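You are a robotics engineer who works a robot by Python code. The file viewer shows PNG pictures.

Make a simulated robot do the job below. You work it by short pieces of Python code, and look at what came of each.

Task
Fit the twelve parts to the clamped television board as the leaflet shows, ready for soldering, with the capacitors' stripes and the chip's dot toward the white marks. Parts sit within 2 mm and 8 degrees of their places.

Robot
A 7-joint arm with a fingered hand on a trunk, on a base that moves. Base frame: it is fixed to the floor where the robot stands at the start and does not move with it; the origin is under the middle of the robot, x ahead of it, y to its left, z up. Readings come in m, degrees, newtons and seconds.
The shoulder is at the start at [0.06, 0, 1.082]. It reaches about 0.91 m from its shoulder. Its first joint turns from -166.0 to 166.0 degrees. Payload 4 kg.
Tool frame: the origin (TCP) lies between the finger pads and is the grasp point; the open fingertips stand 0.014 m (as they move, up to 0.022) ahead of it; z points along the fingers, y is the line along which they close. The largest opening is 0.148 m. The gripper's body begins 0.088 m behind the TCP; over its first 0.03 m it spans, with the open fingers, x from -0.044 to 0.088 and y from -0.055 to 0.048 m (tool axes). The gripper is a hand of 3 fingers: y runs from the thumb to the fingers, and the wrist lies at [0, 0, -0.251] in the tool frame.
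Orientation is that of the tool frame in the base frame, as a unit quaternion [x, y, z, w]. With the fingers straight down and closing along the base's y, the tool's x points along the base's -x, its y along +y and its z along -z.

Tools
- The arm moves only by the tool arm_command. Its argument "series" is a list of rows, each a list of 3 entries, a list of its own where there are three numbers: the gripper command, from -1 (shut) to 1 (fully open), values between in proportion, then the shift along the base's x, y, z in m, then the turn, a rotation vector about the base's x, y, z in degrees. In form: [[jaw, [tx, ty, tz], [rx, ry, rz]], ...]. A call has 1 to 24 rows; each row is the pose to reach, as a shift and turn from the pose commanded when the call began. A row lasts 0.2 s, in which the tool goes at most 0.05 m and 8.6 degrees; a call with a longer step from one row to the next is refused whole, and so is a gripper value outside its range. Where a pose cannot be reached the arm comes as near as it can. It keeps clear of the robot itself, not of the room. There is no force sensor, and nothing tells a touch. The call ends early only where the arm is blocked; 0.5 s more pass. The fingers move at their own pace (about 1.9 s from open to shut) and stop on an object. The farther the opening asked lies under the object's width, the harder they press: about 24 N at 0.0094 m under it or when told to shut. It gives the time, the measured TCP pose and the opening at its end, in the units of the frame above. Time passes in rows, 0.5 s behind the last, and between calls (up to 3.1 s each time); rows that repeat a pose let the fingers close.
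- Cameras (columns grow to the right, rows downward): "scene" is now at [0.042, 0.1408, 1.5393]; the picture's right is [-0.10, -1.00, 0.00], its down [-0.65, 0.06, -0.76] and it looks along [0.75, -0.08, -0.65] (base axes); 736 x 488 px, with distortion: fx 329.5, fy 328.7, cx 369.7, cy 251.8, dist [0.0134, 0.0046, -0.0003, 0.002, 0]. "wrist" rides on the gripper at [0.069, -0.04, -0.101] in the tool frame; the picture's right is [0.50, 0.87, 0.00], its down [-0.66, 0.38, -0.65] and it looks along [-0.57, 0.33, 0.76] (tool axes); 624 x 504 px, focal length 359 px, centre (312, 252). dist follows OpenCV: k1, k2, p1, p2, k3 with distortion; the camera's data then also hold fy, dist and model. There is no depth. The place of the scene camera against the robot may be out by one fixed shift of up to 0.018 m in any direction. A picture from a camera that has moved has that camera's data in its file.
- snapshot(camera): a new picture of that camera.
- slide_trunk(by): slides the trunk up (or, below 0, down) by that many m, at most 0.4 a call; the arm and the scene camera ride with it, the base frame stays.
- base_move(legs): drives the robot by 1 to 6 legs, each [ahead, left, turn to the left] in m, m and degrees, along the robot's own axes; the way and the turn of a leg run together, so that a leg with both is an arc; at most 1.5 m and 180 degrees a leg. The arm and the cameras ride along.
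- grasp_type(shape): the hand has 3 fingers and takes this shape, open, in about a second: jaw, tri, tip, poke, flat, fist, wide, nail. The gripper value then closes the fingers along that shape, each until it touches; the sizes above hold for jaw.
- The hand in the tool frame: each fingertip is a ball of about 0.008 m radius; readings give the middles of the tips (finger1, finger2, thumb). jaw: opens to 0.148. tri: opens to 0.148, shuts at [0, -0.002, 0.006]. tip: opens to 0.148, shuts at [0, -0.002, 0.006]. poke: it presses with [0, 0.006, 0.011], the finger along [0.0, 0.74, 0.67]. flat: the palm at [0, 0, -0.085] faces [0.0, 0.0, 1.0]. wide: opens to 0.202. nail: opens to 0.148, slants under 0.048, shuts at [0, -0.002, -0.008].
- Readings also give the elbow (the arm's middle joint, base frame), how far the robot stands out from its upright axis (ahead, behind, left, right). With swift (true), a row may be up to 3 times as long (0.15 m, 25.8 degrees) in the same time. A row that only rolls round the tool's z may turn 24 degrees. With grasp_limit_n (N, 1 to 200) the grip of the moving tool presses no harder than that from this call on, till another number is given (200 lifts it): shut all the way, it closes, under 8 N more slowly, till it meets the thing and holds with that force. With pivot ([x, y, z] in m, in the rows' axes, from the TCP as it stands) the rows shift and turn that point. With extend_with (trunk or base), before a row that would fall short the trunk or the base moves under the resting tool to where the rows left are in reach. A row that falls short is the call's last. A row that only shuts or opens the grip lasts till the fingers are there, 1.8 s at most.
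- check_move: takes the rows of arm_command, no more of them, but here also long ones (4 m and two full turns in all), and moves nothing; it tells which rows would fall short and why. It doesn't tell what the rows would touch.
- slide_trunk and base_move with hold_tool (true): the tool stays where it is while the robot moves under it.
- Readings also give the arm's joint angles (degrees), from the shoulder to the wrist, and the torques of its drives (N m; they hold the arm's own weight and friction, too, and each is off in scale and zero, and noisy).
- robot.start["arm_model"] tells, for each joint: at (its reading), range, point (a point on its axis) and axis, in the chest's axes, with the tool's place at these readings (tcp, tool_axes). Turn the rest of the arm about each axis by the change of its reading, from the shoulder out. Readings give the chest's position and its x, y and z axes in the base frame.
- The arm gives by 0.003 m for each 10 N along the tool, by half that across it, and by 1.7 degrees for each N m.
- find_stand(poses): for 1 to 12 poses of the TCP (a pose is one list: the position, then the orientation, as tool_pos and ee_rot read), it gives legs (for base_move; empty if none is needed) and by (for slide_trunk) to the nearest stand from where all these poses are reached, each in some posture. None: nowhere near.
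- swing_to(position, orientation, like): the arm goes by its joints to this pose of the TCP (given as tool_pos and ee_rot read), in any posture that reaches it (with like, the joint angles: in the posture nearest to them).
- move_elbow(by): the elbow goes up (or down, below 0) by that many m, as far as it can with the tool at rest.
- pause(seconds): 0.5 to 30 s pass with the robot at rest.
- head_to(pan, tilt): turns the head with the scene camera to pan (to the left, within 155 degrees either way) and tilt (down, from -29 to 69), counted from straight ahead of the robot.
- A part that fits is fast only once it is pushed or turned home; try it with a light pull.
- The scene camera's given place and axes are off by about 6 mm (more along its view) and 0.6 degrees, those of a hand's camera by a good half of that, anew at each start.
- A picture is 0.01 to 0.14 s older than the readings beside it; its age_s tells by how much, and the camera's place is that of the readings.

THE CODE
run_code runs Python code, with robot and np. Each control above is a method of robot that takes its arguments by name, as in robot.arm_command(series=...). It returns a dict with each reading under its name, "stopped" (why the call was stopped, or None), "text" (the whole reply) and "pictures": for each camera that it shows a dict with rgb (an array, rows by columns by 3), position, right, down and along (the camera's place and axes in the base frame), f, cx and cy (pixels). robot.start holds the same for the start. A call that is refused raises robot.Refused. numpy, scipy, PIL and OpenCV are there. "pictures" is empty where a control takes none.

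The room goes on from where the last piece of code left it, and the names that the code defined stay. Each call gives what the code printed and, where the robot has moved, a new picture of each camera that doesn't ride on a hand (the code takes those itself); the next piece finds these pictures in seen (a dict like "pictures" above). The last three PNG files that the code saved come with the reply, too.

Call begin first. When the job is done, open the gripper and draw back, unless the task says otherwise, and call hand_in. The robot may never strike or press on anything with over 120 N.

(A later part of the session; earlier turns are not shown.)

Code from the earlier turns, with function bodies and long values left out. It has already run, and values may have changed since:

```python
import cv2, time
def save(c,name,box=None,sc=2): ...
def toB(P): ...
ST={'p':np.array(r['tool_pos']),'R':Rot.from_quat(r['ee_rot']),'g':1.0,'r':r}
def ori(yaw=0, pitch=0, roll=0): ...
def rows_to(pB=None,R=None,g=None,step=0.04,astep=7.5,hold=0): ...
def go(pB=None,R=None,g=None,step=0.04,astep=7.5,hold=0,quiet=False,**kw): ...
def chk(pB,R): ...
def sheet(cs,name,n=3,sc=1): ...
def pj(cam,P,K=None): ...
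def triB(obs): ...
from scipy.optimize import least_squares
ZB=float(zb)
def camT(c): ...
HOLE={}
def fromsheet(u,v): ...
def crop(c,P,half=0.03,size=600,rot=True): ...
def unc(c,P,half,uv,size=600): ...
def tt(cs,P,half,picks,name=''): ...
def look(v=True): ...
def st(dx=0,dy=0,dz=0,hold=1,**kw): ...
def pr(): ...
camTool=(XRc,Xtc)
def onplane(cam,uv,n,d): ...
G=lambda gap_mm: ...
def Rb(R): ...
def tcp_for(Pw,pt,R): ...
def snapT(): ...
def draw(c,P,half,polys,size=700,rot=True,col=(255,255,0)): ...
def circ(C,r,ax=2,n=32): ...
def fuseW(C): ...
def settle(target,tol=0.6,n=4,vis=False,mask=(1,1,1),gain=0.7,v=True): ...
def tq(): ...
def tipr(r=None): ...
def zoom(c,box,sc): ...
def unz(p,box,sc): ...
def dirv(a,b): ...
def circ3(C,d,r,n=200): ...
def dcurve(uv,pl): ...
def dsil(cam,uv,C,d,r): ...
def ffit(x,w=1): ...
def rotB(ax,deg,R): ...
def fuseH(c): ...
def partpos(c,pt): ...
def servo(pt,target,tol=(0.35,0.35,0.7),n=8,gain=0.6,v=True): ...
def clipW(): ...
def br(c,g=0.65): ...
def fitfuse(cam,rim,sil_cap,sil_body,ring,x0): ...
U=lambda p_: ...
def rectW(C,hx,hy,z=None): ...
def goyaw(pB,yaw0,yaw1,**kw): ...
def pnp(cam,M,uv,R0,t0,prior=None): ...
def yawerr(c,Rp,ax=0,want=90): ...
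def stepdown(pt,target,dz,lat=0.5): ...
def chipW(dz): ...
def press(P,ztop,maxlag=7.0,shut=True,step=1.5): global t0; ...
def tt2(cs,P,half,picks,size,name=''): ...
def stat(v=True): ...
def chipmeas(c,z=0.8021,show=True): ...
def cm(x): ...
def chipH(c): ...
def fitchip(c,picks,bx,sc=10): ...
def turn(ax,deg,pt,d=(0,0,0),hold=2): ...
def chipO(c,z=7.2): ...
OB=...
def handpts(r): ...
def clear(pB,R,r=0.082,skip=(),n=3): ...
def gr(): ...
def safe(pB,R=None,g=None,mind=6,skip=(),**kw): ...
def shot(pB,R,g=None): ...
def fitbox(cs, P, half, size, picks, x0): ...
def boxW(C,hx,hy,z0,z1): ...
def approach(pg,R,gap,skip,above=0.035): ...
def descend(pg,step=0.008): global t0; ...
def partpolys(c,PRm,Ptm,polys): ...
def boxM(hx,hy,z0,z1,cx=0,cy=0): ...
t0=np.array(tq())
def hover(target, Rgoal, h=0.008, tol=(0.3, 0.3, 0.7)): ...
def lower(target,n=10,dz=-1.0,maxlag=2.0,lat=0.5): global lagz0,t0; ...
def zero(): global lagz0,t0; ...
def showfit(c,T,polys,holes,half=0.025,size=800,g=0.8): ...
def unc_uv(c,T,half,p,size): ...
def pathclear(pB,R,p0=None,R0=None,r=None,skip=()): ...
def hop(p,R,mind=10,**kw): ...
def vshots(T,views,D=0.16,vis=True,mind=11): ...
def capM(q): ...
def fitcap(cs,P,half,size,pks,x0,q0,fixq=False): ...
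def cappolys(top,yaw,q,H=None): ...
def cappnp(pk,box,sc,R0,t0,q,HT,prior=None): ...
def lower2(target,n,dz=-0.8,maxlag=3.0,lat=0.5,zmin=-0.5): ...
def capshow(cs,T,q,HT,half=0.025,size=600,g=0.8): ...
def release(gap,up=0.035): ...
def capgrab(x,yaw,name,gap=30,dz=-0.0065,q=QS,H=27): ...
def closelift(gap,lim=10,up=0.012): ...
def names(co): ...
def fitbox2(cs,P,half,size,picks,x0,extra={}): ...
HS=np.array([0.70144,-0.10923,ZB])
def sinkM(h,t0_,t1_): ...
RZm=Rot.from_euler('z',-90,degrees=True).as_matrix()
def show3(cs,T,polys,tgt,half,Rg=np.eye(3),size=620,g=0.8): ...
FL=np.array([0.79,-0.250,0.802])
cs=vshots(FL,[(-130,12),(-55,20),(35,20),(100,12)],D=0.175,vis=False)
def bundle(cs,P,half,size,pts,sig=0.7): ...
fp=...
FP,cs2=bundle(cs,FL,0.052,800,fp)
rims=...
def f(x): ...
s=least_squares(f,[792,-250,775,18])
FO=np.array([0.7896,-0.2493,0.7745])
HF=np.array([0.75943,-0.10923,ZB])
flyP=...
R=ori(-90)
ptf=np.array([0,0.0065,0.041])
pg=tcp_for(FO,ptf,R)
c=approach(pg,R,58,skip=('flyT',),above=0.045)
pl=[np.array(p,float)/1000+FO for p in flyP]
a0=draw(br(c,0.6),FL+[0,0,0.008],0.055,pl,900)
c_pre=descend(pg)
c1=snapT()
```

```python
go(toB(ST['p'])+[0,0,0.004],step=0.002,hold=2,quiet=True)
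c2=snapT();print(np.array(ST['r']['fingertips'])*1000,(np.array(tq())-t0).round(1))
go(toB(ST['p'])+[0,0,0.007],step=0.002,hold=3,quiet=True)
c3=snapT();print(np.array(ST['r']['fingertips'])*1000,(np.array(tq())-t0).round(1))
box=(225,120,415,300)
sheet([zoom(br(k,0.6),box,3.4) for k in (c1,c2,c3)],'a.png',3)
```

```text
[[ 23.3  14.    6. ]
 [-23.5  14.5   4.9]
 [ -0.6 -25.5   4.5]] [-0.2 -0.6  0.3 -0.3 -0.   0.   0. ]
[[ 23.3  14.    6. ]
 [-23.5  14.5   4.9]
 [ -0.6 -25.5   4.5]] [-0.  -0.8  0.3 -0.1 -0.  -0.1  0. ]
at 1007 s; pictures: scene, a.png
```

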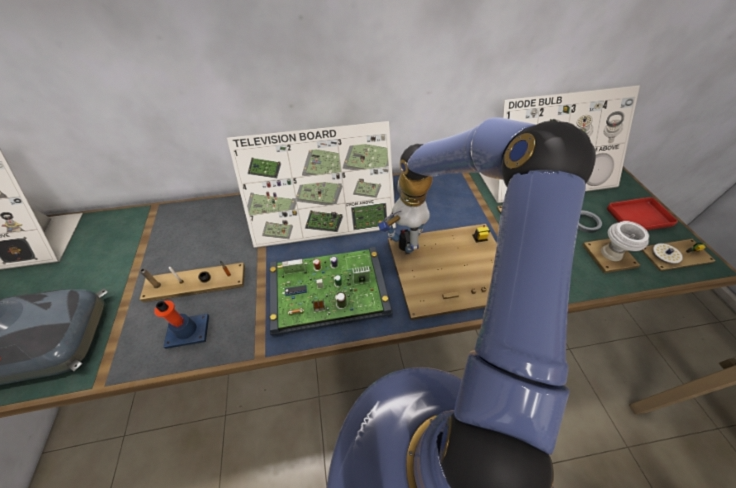

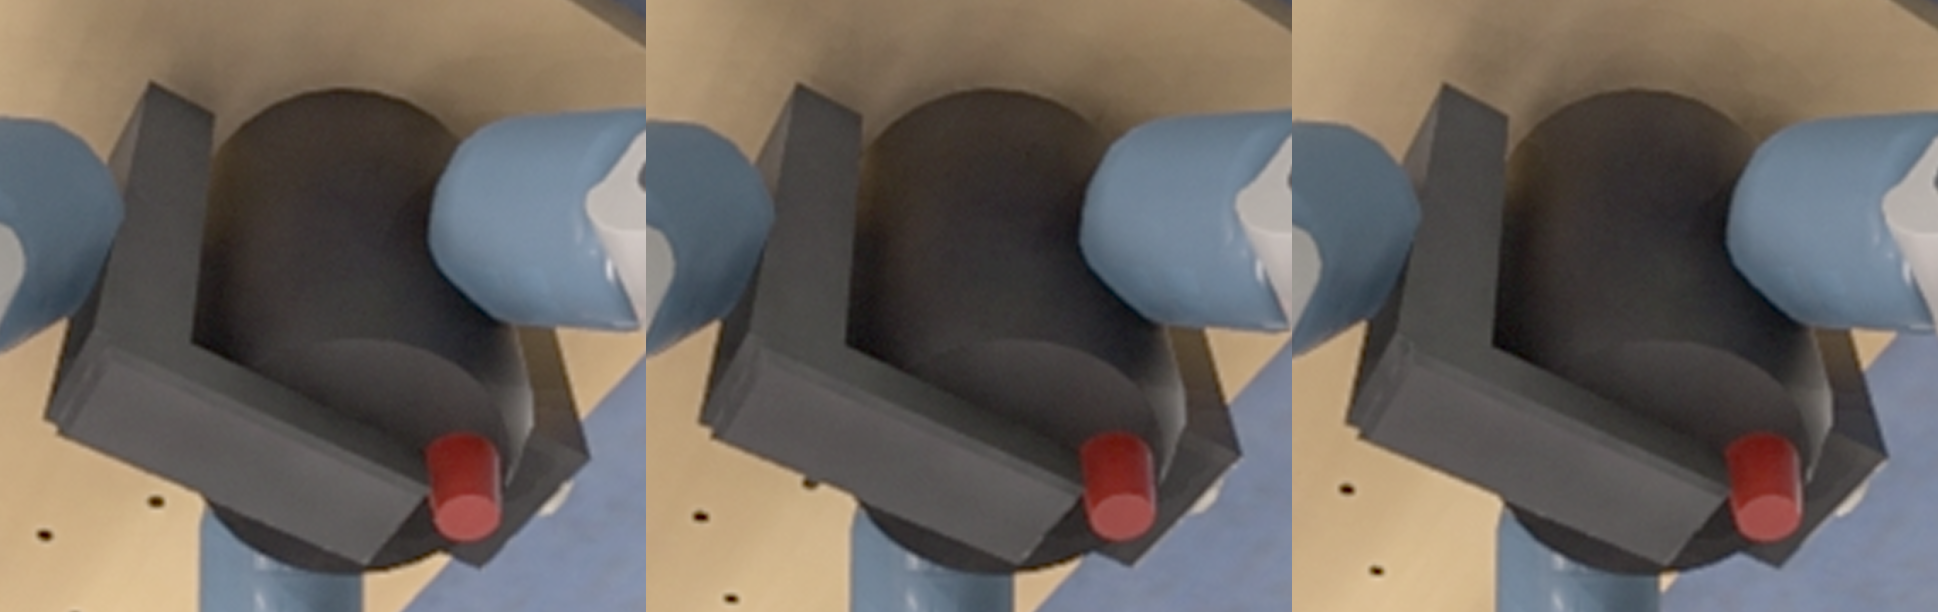

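```python
del OB['flyT']
go(toB(ST['p'])+[0,0,0.085],step=0.012,quiet=True)
safe(np.array([0.76,-0.20,0.915]),quiet=True,step=0.02,hold=1)
ch=snapT()
hs=[FO+np.array([a,b,-0.3])/1000 for a,b in [(6,13),(-11,-9),(11,-9)]]
hs2=[FO+np.array([a,b,-0.3])/1000 for a,b in [(-8.5,-74),(4,-58),(4,-90)]]
save(draw(br(ch,0.8),FO+[0,-0.03,0],0.07,[circ(h,0.003) for h in hs+hs2],900),'b.png',sc=1)
safe(np.array([0.76,-0.15,0.915]),ori(-135),quiet=True,step=0.02,astep=5)
safe(tcp_for(HF+[0,0,0.08],ptf,ori(-180)),ori(-180),quiet=True,step=0.02,astep=5)
safe(tcp_for(HF+[0,0,0.024],ptf,ori(-180)),quiet=True,step=0.012,hold=2)
c=look();print(np.array(ST['r']['fingertips'])*1000)
box=(228,135,408,295)
sheet([zoom(br(c_pre,0.5),box,5.4),zoom(br(c,0.55),box,5.4)],'a.png',2)
```

```text
loc n 351 med 0.09 tool [ 758.2  -103.62  855.17] vs read [-0.38 -1.22 -0.03] vs cmd [-1.23 -0.89 -0.19] [0.21 0.1  0.36]
[[ 22.7  14.4   5. ]
 [-23.5  14.5   4.9]
 [ -0.6 -25.5   4.5]]
at 1016 s; pictures: scene, b.png, a.png
```

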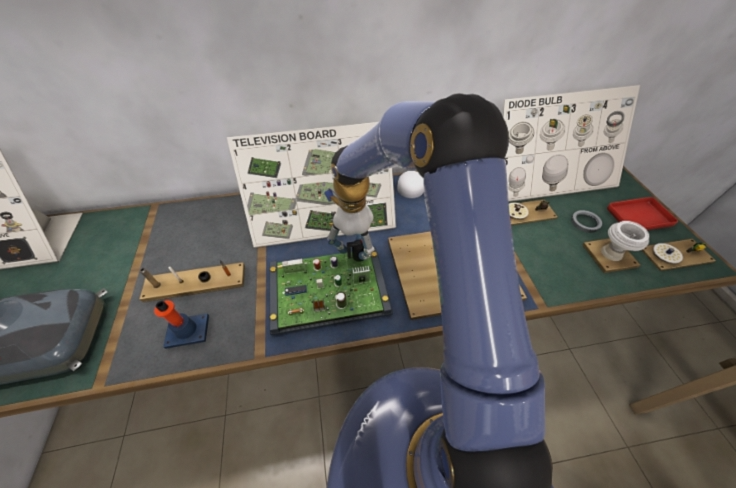

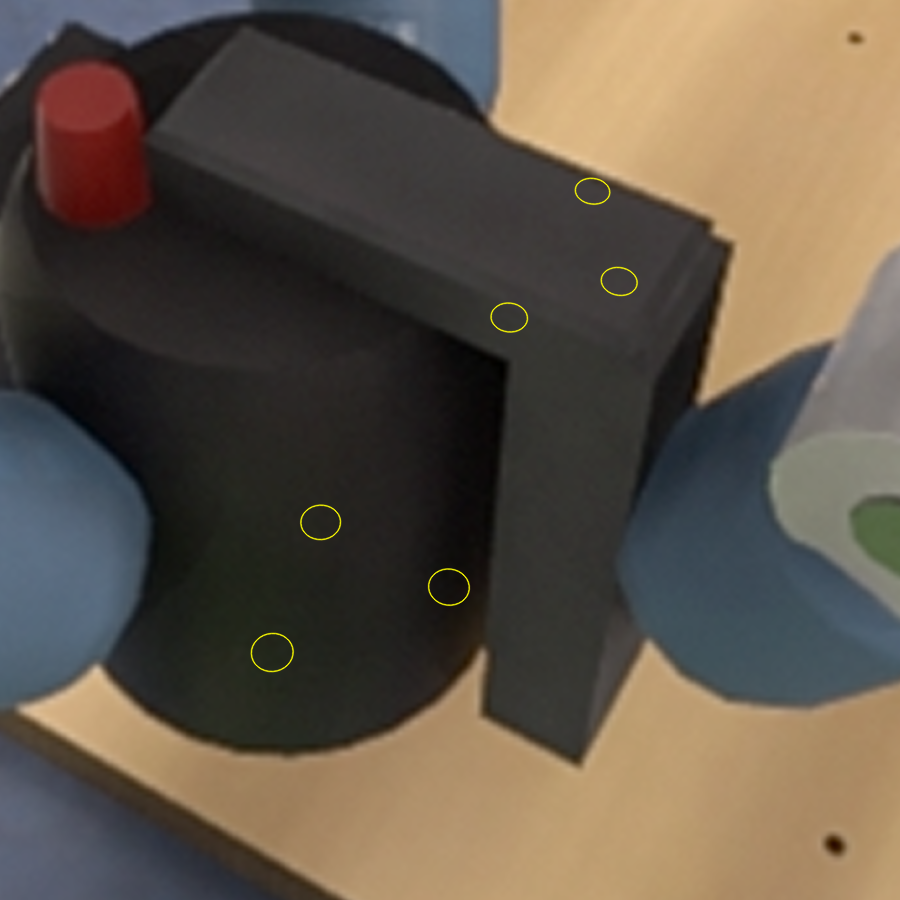

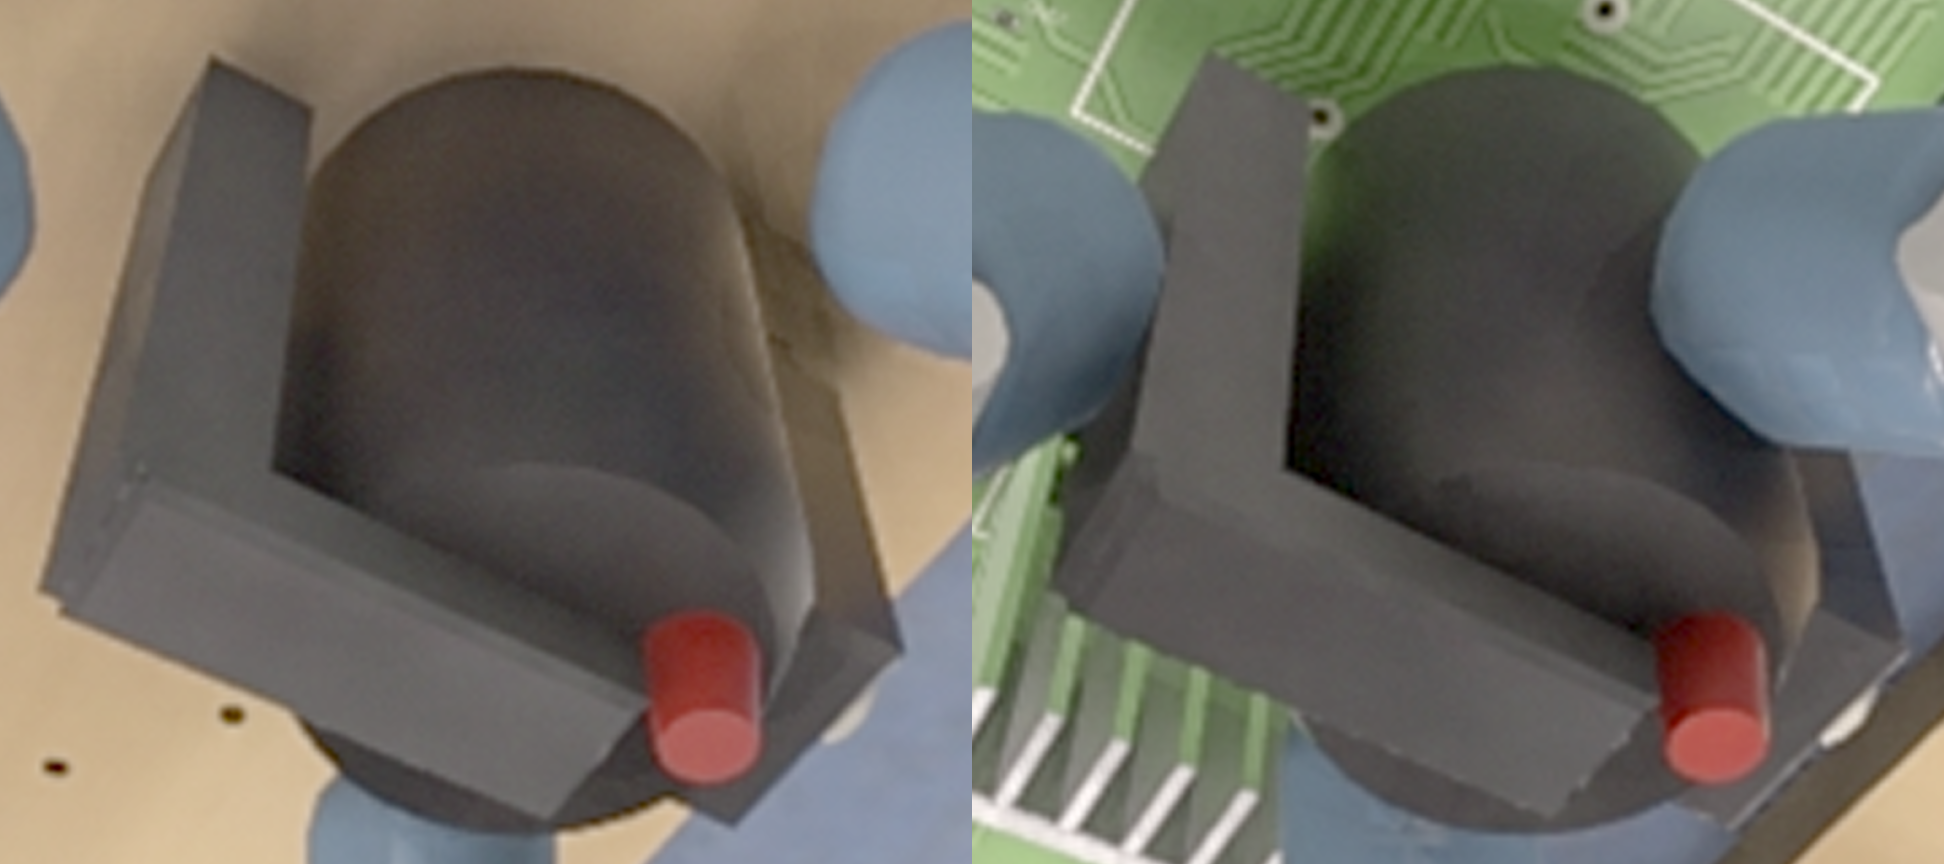

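```python
R0f=Rb(ori(-90)).T
Mf=np.array([(-30,6,3),(-21.6,6,3),(-30,-6,54.5),(24,10,44.5),(24,-10,44.5),(9,6,57.7),(5.2,-5.5,56.5),(-30,6,54.5)])
pre=unz([(212,56),(315,108),(39,589),(906,651),(734,827),(707,746),(549,820),(118,461)],box,5.4)
now=unz([(238,48),(341,103),(77,588),(934,653),(760,829),(744,745),(580,818),(160,452)],box,5.4)
A=pnp(camTool,Mf,pre,R0f,np.array([0,0.008,0.041]))
print((pj(camTool,Mf/1000@A[0].T+A[1])-pre).round(1))
print('reading',c_pre['tool'][0].T@(FO-c_pre['tool'][1])*1000)
camP=(A[0].T@camTool[0],A[0].T@(camTool[1]-A[1]))
ic=onplane(camP,unz((273,467),box,5.4),[0,1,0],0.006)*1000;print('inner',ic)
PR,Pt=pnp(camTool,np.vstack([Mf,ic]),np.vstack([now,unz((313,466),box,5.4)]),R0f,np.array([0,0.008,0.041]))
print((pj(camTool,Mf/1000@PR.T+Pt)-now).round(1))
def ov(k,Rp,tp,polys,box,sc,g=0.55):
    im=zoom(br(k,g),box,sc).copy()
    for p in polys:
        uv=(pj(camTool,np.array(p,float)/1000@Rp.T+tp)-box[:2])*sc
        if len(uv)==1: cv2.drawMarker(im,tuple(uv[0].round().astype(int).tolist()),(255,255,0),cv2.MARKER_CROSS,9,1)
        else: cv2.polylines(im,[(uv*16).round().astype(np.int32)],False,(255,255,0),1,cv2.LINE_AA,4)
    return im
flyP=boxM(4.2,6,3,54.5,cx=-25.8)+[np.array(rectW([-12,0,56.5],17.2,5.5))]+[circ([0,0,2.5],18.5,n=64),circ([0,0,50],15.5,n=64)]+[np.array(rectW([20,0,44.5],4,10))]+[[[9,6,57.7]]]
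sheet([ov(c_pre,A[0],A[1],flyP,box,5.4),ov(c,PR,Pt,flyP,box,5.4)],'a.png',2)
```

```text
pos [-1.65  8.59 40.66] rot [-0.3  0.4 -0.5] res 1.46 sd [0.1 0.1 0.1] [0.13 0.11 0.16]
[[ 0.5 -0.1]
 [-0.3 -0.3]
 [ 0.1  1.5]
 [-0.2 -0.1]
 [ 0.   0.1]
 [-0.7 -0.2]
 [ 0.4  0.3]
 [ 0.2 -1.2]]
reading [-1.7364  9.0388 40.5877]
inner [-20.8832   6.      49.474 ]
pos [-0.5   9.93 40.47] rot [0.1 0.2 0.4] res 0.79 sd [0.1 0.1 0.1] [0.12 0.11 0.16]
[[ 0.5  0.2]
 [-0.4 -0.2]
 [-0.2  0.8]
 [ 0.2 -0.2]
 [-0.3 -0.3]
 [-0.8  0.1]
 [ 0.7  0.6]
 [ 0.3 -0.5]]
at 1016 s; pictures: a.png
```

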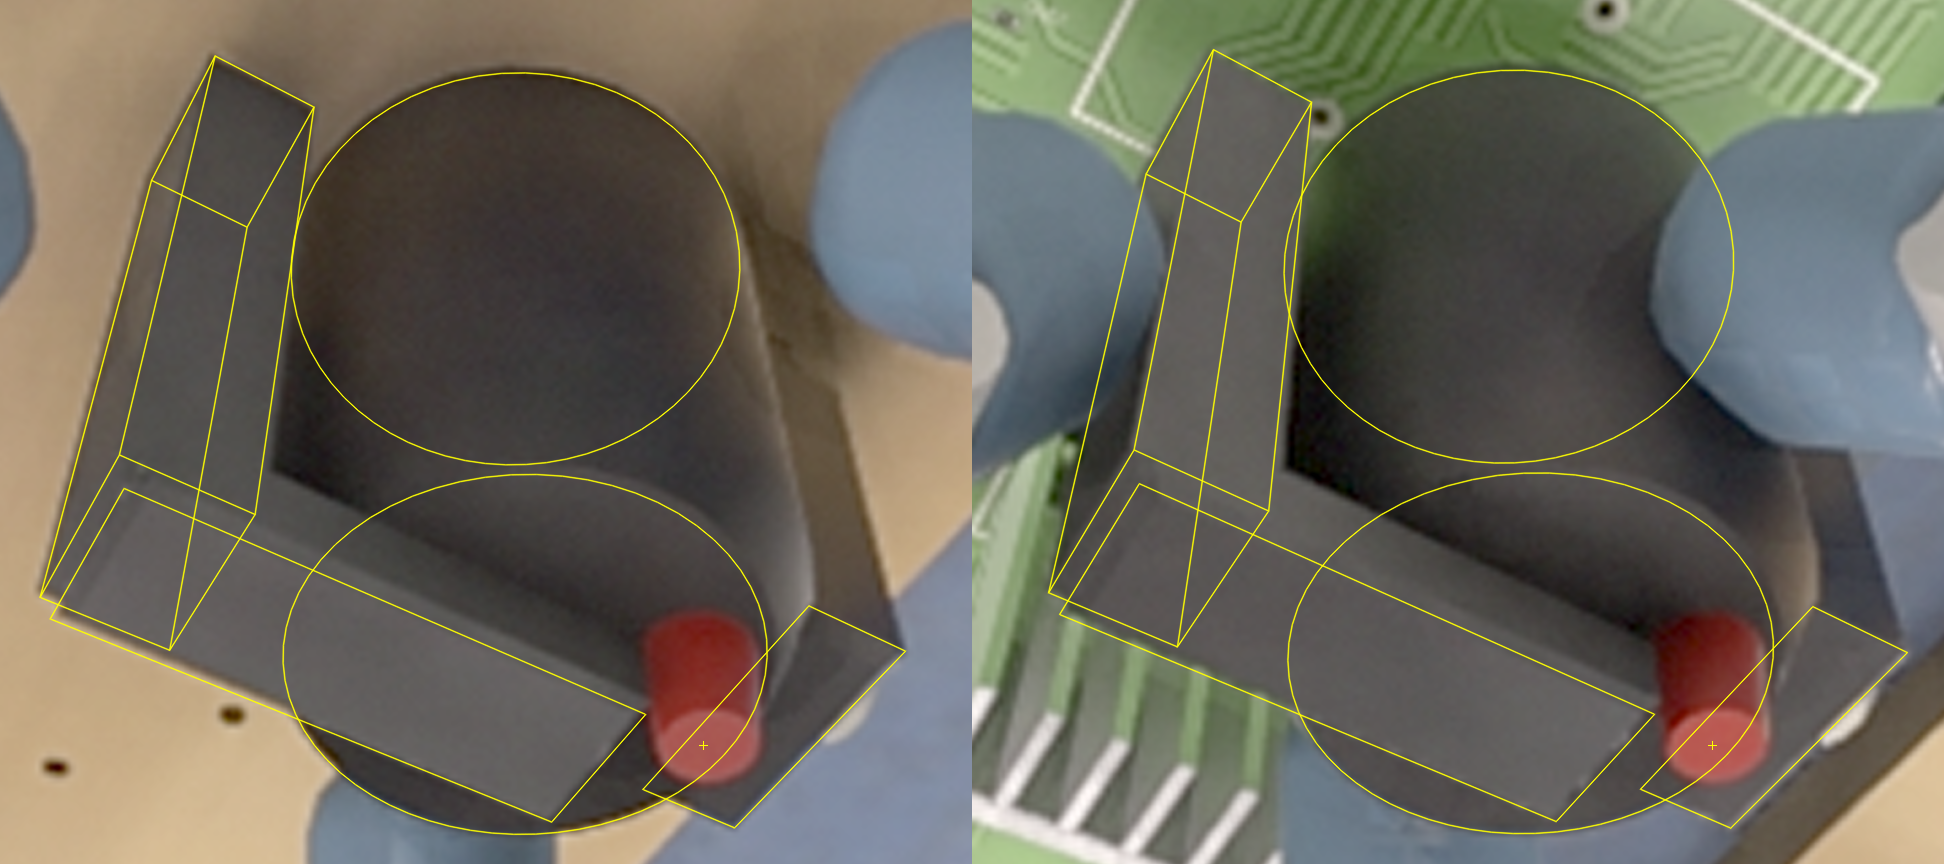

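```python
print(clear(tcp_for(HF,Pt,ori(-180)),ori(-180),0.0275,n=3),clear(tcp_for(HF,Pt,ori(-180)),ori(-180),0.033,n=3))
c=hover(HF,RZm,h=0.0085,tol=(.25,.25,.7));zero()
LOG=[c]
c=lower2(HF,16,maxlag=3.3,zmin=-1.5)
show3([LOG[0],LOG[-3],LOG[-1]],HF+[0,0,0.03],flyP,HF,0.05,RZm,g=0.6)
```

```text
[(7.8, 'purple'), (10.4, 'sink'), (25.0, 'board')] [(3.1, 'purple'), (7.0, 'sink'), (25.0, 'board')]
rot fix [-0.3   0.1   0.08]
servo 3 err [-0.22  0.13 -0.5 ] ok True tq [0.53, -13.64, 2.47, -5.73, -0.03, 0.11, 0.02] gap 0.0414
rot left [-0.16 -0.02 -0.57]
lag0 0.36
part [-0.08 -0.78  7.2 ] lag [-0.1 -1.4  0.4] dq [-0.1  0.4 -0.  -0.1  0.   0. ] (array([26.9, 27.6, 25.5]), array([5. , 4.9, 4.5]), 0.0414)
part [0.5  0.35 6.35] lag [ 0.5 -0.7  0.3] dq [-0.1  0.2 -0.2 -0.1 -0.1 -0.1] (array([26.9, 27.6, 25.5]), array([5. , 4.9, 4.5]), 0.0414)
part [-0.28  0.52  5.4 ] lag [-0.1 -0.4  0.2] dq [-0.1 -0.2 -0.1  0.4 -0.  -0.2] (array([26.9, 27.6, 25.5]), array([5. , 4.9, 4.5]), 0.0415)
part [-0.17 -0.43  4.6 ] lag [-0.1 -1.   0.2] dq [-0.   0.4 -0.  -0.1  0.   0. ] (array([26.9, 27.6, 25.5]), array([5. , 4.9, 4.5]), 0.0415)
part [ 0.21 -0.35  3.67] lag [ 0.2 -1.2  0. ] dq [-0.1  0.1 -0.1 -0.  -0.  -0.2] (array([26.9, 27.6, 25.5]), array([5. , 4.9, 4.5]), 0.0415)
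part [-0.47 -0.12  3.82] lag [-0.4 -1.1  1. ] dq [-0.2 -0.1 -0.   0.6  0.  -0. ] (array([26.9, 27.6, 25.5]), array([5. , 4.9, 4.5]), 0.0415)
part [-0.21  0.01  2.43] lag [-0.4 -1.   0.4] dq [ 0.   0.2 -0.1 -0.  -0.  -0.1] (array([26.9, 27.6, 25.5]), array([5. , 4.9, 4.5]), 0.0414)
part [-0.    0.07  1.46] lag [-0.2 -1.   0.2] dq [-0.1  0.1 -0.1  0.  -0.  -0.2] (array([26.9, 27.6, 25.5]), array([5. , 4.9, 4.5]), 0.041)
part [0.04 0.09 1.51] lag [-0.2 -0.9  1.1] dq [ 0.  -0.1 -0.   0.2  0.  -0.1] (array([26.9, 27.6, 25.5]), array([5. , 4.9, 4.5]), 0.041)
part [0.25 0.15 0.57] lag [ 0.  -0.8  0.9] dq [ 0.  -0.  -0.1  0.2  0.  -0.1] (array([26.9, 27.6, 25.5]), array([5. , 4.9, 4.5]), 0.041)
part [0.28 0.15 0.12] lag [ 0.2 -0.7  1.3] dq [-0.1 -0.  -0.1  0.4  0.  -0.2] (array([26.9, 27.6, 25.5]), array([5. , 4.9, 4.5]), 0.0408)
part [ 0.29  0.15 -0.  ] lag [ 0.3 -0.7  2. ] dq [-0.2  0.6 -0.1  0.4  0.  -0.3] (array([26.9, 27.6, 25.5]), array([5. , 4.9, 4.5]), 0.0408)
part [-0.13 -0.06 -0.22] lag [-0.  -0.8  2.5] dq [ 0.2  1.6 -0.3  2.2 -0.1  0.5] (array([27.5, 27.6, 25.5]), array([4.9, 4.9, 4.5]), 0.0412)
part [ 0.03  0.07 -0.46] lag [ 0.1 -0.7  3.1] dq [-0.4  2.5 -0.1  2.1  0.2 -0.1] (array([27.1, 27.6, 25.5]), array([5.6, 4.9, 4.5]), 0.0415)
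part [ 0.02  0.14 -0.52] lag [ 0.1 -0.6  3.8] dq [-0.5  2.9  0.   1.8  0.2 -0.3] (array([27.1, 27.6, 25.5]), array([5.6, 4.9, 4.5]), 0.0415)
at 1027 s; pictures: scene, a.png
```

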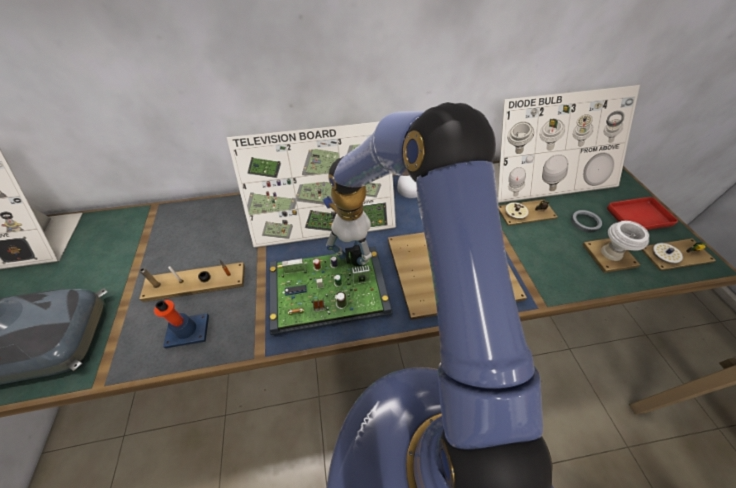

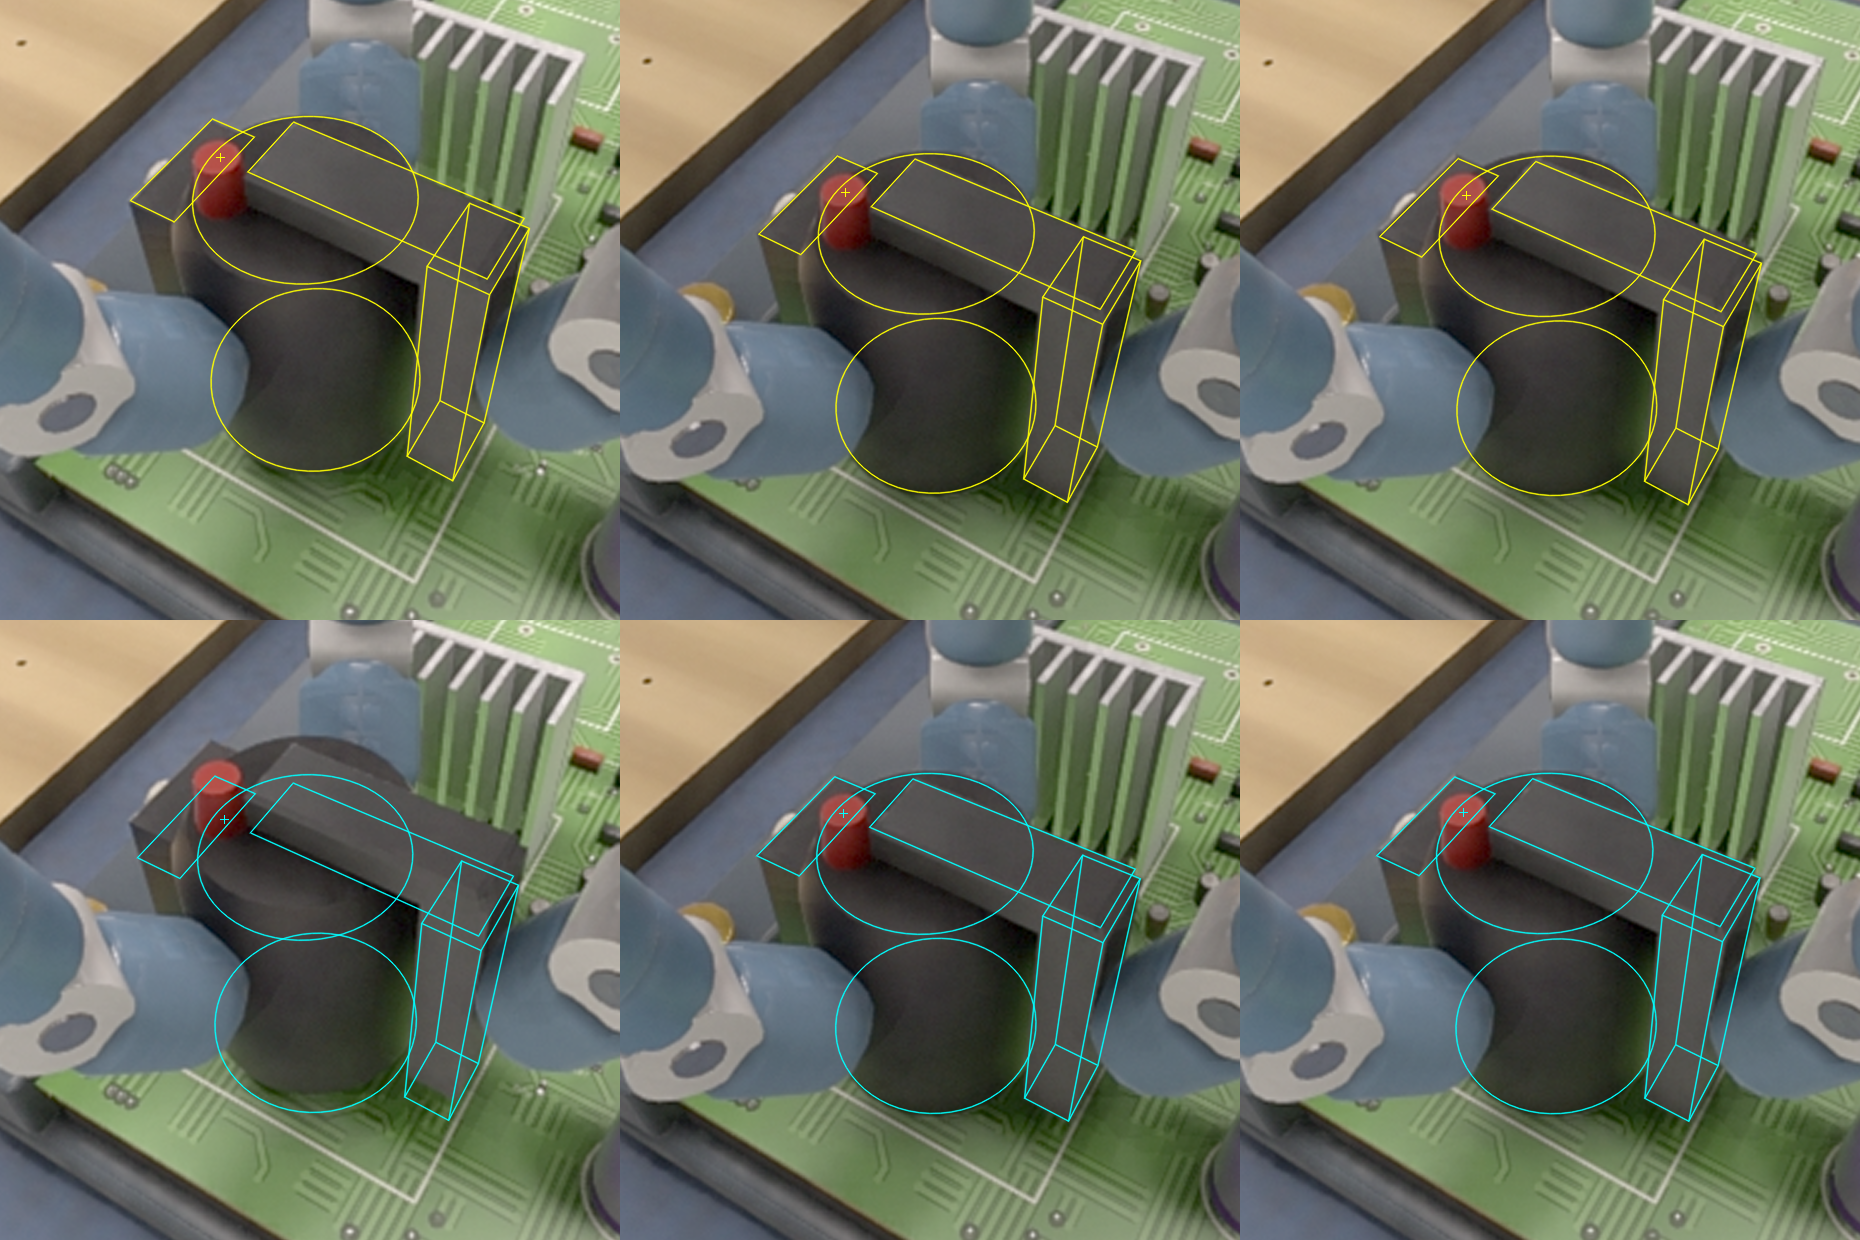

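```python
c=lower2(HF,3,dz=-1.0,maxlag=6.5,lat=0.1,zmin=-2.5)
c3=release(50,up=0.05)
OB['fly']=(HF[0],HF[1]+0.001,0.0187,0.029,ZB+0.058)
sp=[np.array(p,float)/1000@RZm.T+HF for p in flyP]
a0=draw(br(c3,0.6),HF+[0,0,0.03],0.05,sp,700,col=(0,255,255))
save(a0,'a.png',sc=1)
go(toB(ST['p'])+[0,0,0.035],quiet=True,step=0.02)
safe(np.array([0.76,-0.3,0.915]),ori(-110),G(70),quiet=True)
TR=np.array([0.790,-0.472,0.793])
safe(np.array([0.78,-0.46,0.89]),ori(-100),quiet=True)
cs=vshots(TR,[(-130,12),(-50,20),(40,20),(100,10)],D=0.165,vis=False)
sheet([crop(br(c,0.65),TR,0.04,800)[0] for c in cs],'b.png',2)
```

```text
part [ 0.07  0.19 -0.77] lag [ 0.1 -0.5  4.6] dq [-0.5  3.5 -0.1  2.3  0.2 -0.4] (array([27.1, 27.6, 25.5]), array([5.6, 4.9, 4.5]), 0.0418)
part [ 0.08  0.02 -1.08] lag [ 0.1 -0.6  5.3] dq [-0.1  4.5 -1.   2.9 -0.  -0.1] (array([27.1, 27.6, 25.5]), array([5.6, 4.9, 4.5]), 0.0419)
part [ 0.16  0.07 -1.54] lag [ 0.2 -0.5  5.8] dq [-0.5  5.1 -0.8  3.2  0.1 -0.4] (array([27.3, 27.6, 25.5]), array([3.9, 4.9, 4.5]), 0.0422)
loc n 389 med 0.1 tool [759.87 -98.9  878.07] vs read [-0.64  0.45 -0.23] vs cmd [-0.07 -0.49  0.41] [ 0.04  0.07 -0.24]
at 1048 s; pictures: scene, a.png, b.png
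```

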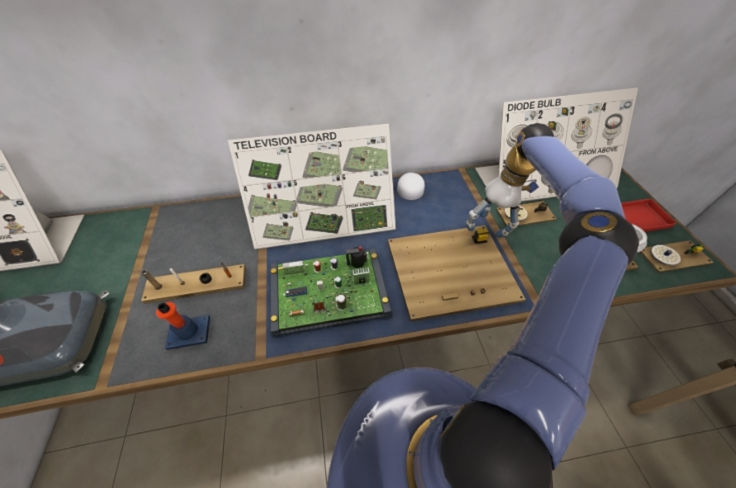

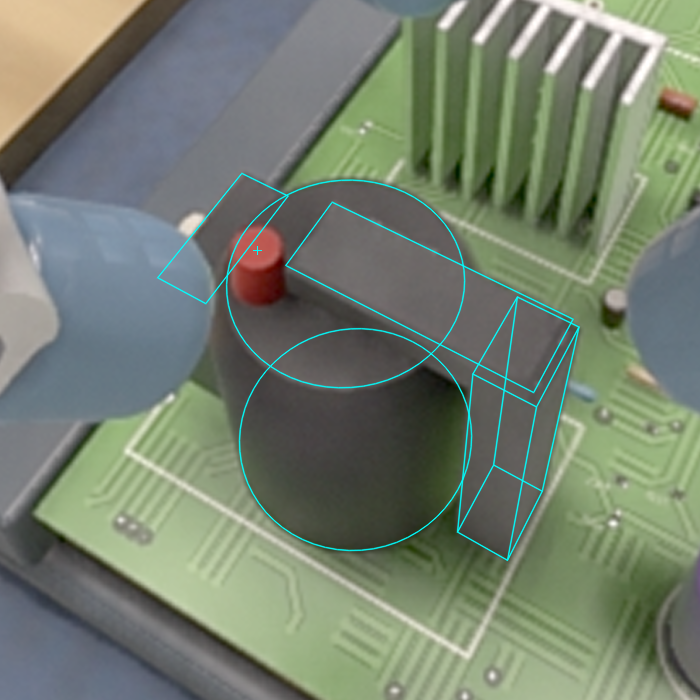

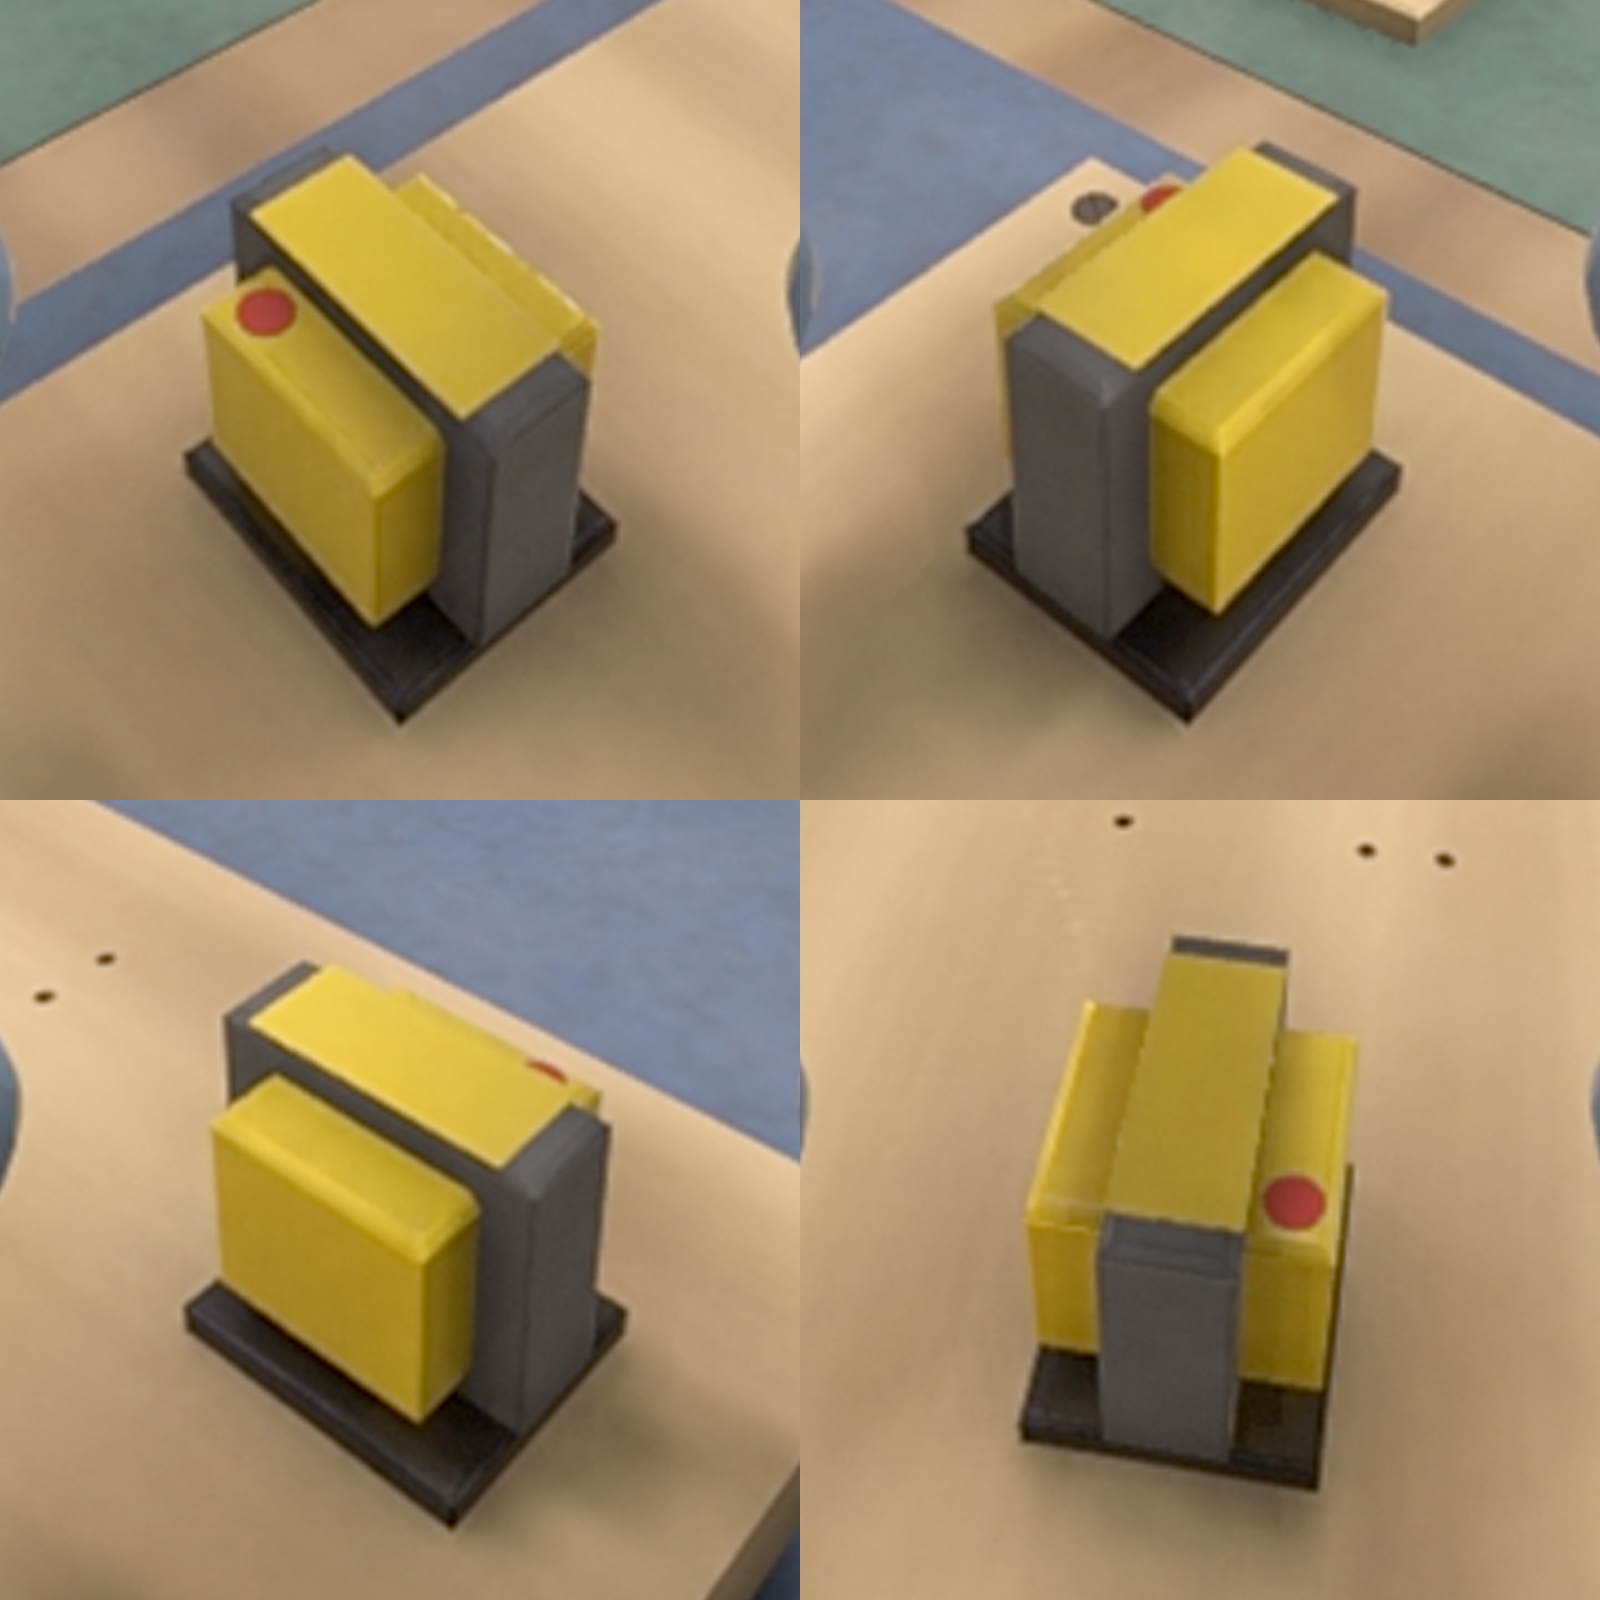

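```python
tp={'b++':[(401,724),(168,555),None,None],'b+-':[(186,474),None,(626,533),(518,692)],'b-+':[(615,543),(388,724),(186,528),None],'b--':[None,(600,490),(452,729),(220,641)],
't++':[(462,419),(234,309),(330,165),(484,167)],'t+-':[(250,214),(443,148),(575,300),(445,432)],'t-+':[(562,350),(337,370),(248,223),(367,154)],'t--':[(350,154),(538,197),(498,369),(308,413)],
'w++':[(377,500),(196,303),None,(557,240)],'w+-':[(201,316),None,(601,297),(535,467)],'w-+':[(601,324),(420,453),(211,327),None],'w--':[None,(589,295),(423,465),(224,420)],
'u++':[(374,630),(204,457),None,None],'u-+':[None,(415,616),(220,483),None],'u--':[None,(573,448),(420,625),(238,547)],'u+-':[(212,441),None,None,(522,590)],'red':[(266,312),None,None,(494,402)]}
TP,cs2=bundle(cs,TR,0.04,800,tp)
cen=np.mean([TP[k] for k in TP if k!='red'],0);print(cen)
for k in TP: print(k,(TP[k]-[cen[0],cen[1],774.5]).round(2))
print(ST['r']['text'])
HX=np.array([0.63949,-0.10923,ZB]);print((HOLE['trafo']-HX[:2])*1000)
```

```text
off [ 0.2 -0.2 -0.1 -0.6 -0.2 -0.3 -0.2  0.2  0.9  0.5  0.2 -0.2] res 1.05
[ 790.505  -472.117   794.0323]
b++ [14.65 17.95 -0.03]
b+- [ 14.88 -17.93  -0.04]
b-+ [-14.76  17.95   0.22]
b-- [-14.84 -17.85  -0.03]
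t++ [ 5.89 15.26 37.36]
t+- [  5.98 -15.14  37.24]
t-+ [-5.95 15.17 37.25]
t-- [ -6.08 -15.13  37.33]
w++ [13.78 12.91 30.83]
w+- [ 14.   -12.88  30.59]
w-+ [-14.06  12.8   31.16]
w-- [-13.98 -13.05  30.79]
u++ [14.12 13.05 10.17]
u-+ [-13.85  13.07   9.74]
u-- [-13.79 -13.04   9.64]
u+- [ 14.03 -13.15  10.31]
red [ 9.75 -8.04 32.39]
t: 1048.4
tool_pos: [0.9185, -0.053, 0.8436]
ee_rot: [0.749, -0.657, -0.085, -0.016]
finger_gap: 0.0697
shape: jaw
fingertips: [[0.0367, 0.0209, 0.0052], [-0.0363, 0.0215, 0.0059], [-0.0002, -0.042, 0.0062]]
joint angles: [53.6, 80.9, 68.9, 48.6, -59.5, 84.0, -169.6]
joint torques: [1.1, -15.87, 5.85, -2.28, 0.19, 0.06, 0.04]
elbow: [0.6309, -0.1629, 1.131]
joints allow a turn about the tool's z of: [360.0, 0.0]
trunk travel left (down, up): [-0.517, 0.073]
robot x, y, heading: [0.2628, -0.0696, 27.7]
stands out: [0.668, 0.353, 0.325, 0.412]
chest position: [0.2622, -0.0719, 1.0888]
chest axes: [[0.8849, 0.4659, -0.0002], [-0.4659, 0.8849, 0.0], [0.0002, 0.0001, 1.0]]
head pan, tilt: [-10.1, 52.1]
[[ 11.9874  -5.9806]
 [-11.9856  12.9961]
 [-11.9907 -12.9966]]
at 1048 s; pictures: none, as the robot has not moved
```

```python
XO=np.array([cen[0]/1000,cen[1]/1000,0.7745])
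OB['trT']=(XO[0],XO[1],0.015,0.018,0.812)
safe(toB(ST['p'])+[0,0,0.03],quiet=True)
safe(np.array([0.77,-0.46,0.885]),ori(-20),quiet=True);safe(np.array([0.77,-0.46,0.885]),ori(-90),quiet=True)
for yp,yl,y0,r_ in [(-180,0,-0.001,0.031),(-90,90,0.003,0.03),(0,-180,-0.001,0.031)]:
    pt=np.array([0,y0,0.029])
    print(yp,yl,clear(tcp_for(XO,pt,ori(yp)),ori(yp),r_,('trT',)),clear(tcp_for(HX,pt,ori(yl)),ori(yl),r_,n=4))
print(chk(tcp_for(XO,pt,ori(-180)),ori(-180))[:300])
def chk2(ps):
    rows=[]
    for pB,R in ps:
        p1,R1,g1,d,rv_,n=rows_to(pB,R);rows.append([float(g1),d.tolist(),rv_.tolist()])
    return robot.check_move(series=rows)['text']
print(chk2([(HX+[0,0,0.1],ori(0)),(HX+[0,0,0.03],ori(0))])[:300])
print(chk2([(HX+[0,0,0.1],ori(0)),(HX+[0,0,0.1],ori(85)),(HX+[0,0,0.03],ori(89.9))])[:300])
s=seen['scene'];print(s['position'])
```

```text
-180 0 [(13.5, 'tray'), (25.0, 'table'), (143.1, 'cradle')] [(2.0, 'sink'), (7.9, 'k2'), (8.2, 'clampR'), (13.5, 'board')]
-90 90 [(13.5, 'tray'), (25.0, 'table'), (122.2, 'cradle')] [(-4.9, 'sink'), (5.0, 'brown'), (10.2, 'clampR'), (10.2, 'k2')]
0 -180 [(13.5, 'tray'), (25.0, 'table'), (121.9, 'cradle')] [(-0.1, 'brown'), (2.0, 'sink'), (12.5, 'c6'), (13.5, 'board')]
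every row is in reach
fingertips at the last pose, as now bent (base frame): [[0.963, -0.055, 0.798], [0.897, -0.089, 0.798], [0.901, -0.016, 0.798]]
every row is in reach
fingertips at the last pose, as now bent (base frame): [[0.575, 0.201, 0.815], [0.641, 0.235, 0.815], [0.637, 0.162, 0.815]]
every row is in reach
fingertips at the last pose, as now bent (base frame): [[0.616, 0.157, 0.815], [0.582, 0.222, 0.815], [0.655, 0.219, 0.815]]
[0.2243 0.0601 1.5276]
at 1055 s; pictures: scene
```

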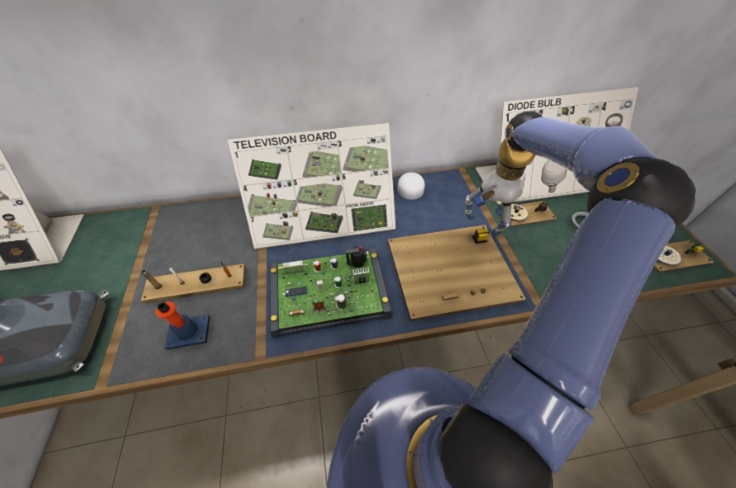

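```python
OB['sink']=(HS[0],HS[1],0.008,0.020,ZB+0.0445);OB['sinkTr']=(HS[0]-0.0105,HS[1],0.003,0.008,ZB+0.0285)
ptx=np.array([0,-0.0015,0.029])
for r_ in (0.024,0.029): print(clear(tcp_for(HX,ptx-[0,0,0.001],ori(0)),ori(0),r_,n=3))
trP=boxM(14.9,18,0,3)+boxM(14,13,10,30.8)+[np.array(rectW([0,0,37.3],6,15.15))]+[circ([9.75,-8,32.3],2.7)]
R=ori(-180);pg=tcp_for(XO,ptx,R)
safe(pg+[0,0,0.075],ori(-135),quiet=True)
c=approach(pg,R,48,skip=('trT',),above=0.035)
pl=[np.array(p,float)/1000+XO for p in trP]
a0=draw(br(c,0.65),TR+[0,0,0.003],0.045,pl,800,col=(0,255,255))
c_pre=descend(pg);print(c_pre['tool'][1]*1000,tipr())
sheet([a0,draw(br(c_pre,0.65),TR+[0,0,0.003],0.045,pl,800,col=(0,255,255))],'a.png',2)
```

```text
[(8.4, 'sink'), (11.6, 'clampR'), (12.5, 'board')]
[(6.6, 'sink'), (8.5, 'clampR'), (9.2, 'k2')]
clear [(13.5, 'tray'), (25.0, 'table'), (143.2, 'cradle')]
settle 2 [ 0.84 -1.47  0.6 ] cmd-target [-0.64  0.16 -0.35]
settle 3 [0.39 0.68 0.9 ] cmd-target [-0.86  0.69 -1.33]
dq [ 0.1  0.1 -0.  -0.1  0.   0.  -0. ]
[ 790.8916 -472.9353  804.4   ] (array([32.2, 31.1, 31.8]), array([4.5, 5.8, 5.6]), 0.0484)
at 1063 s; pictures: scene, a.png
```

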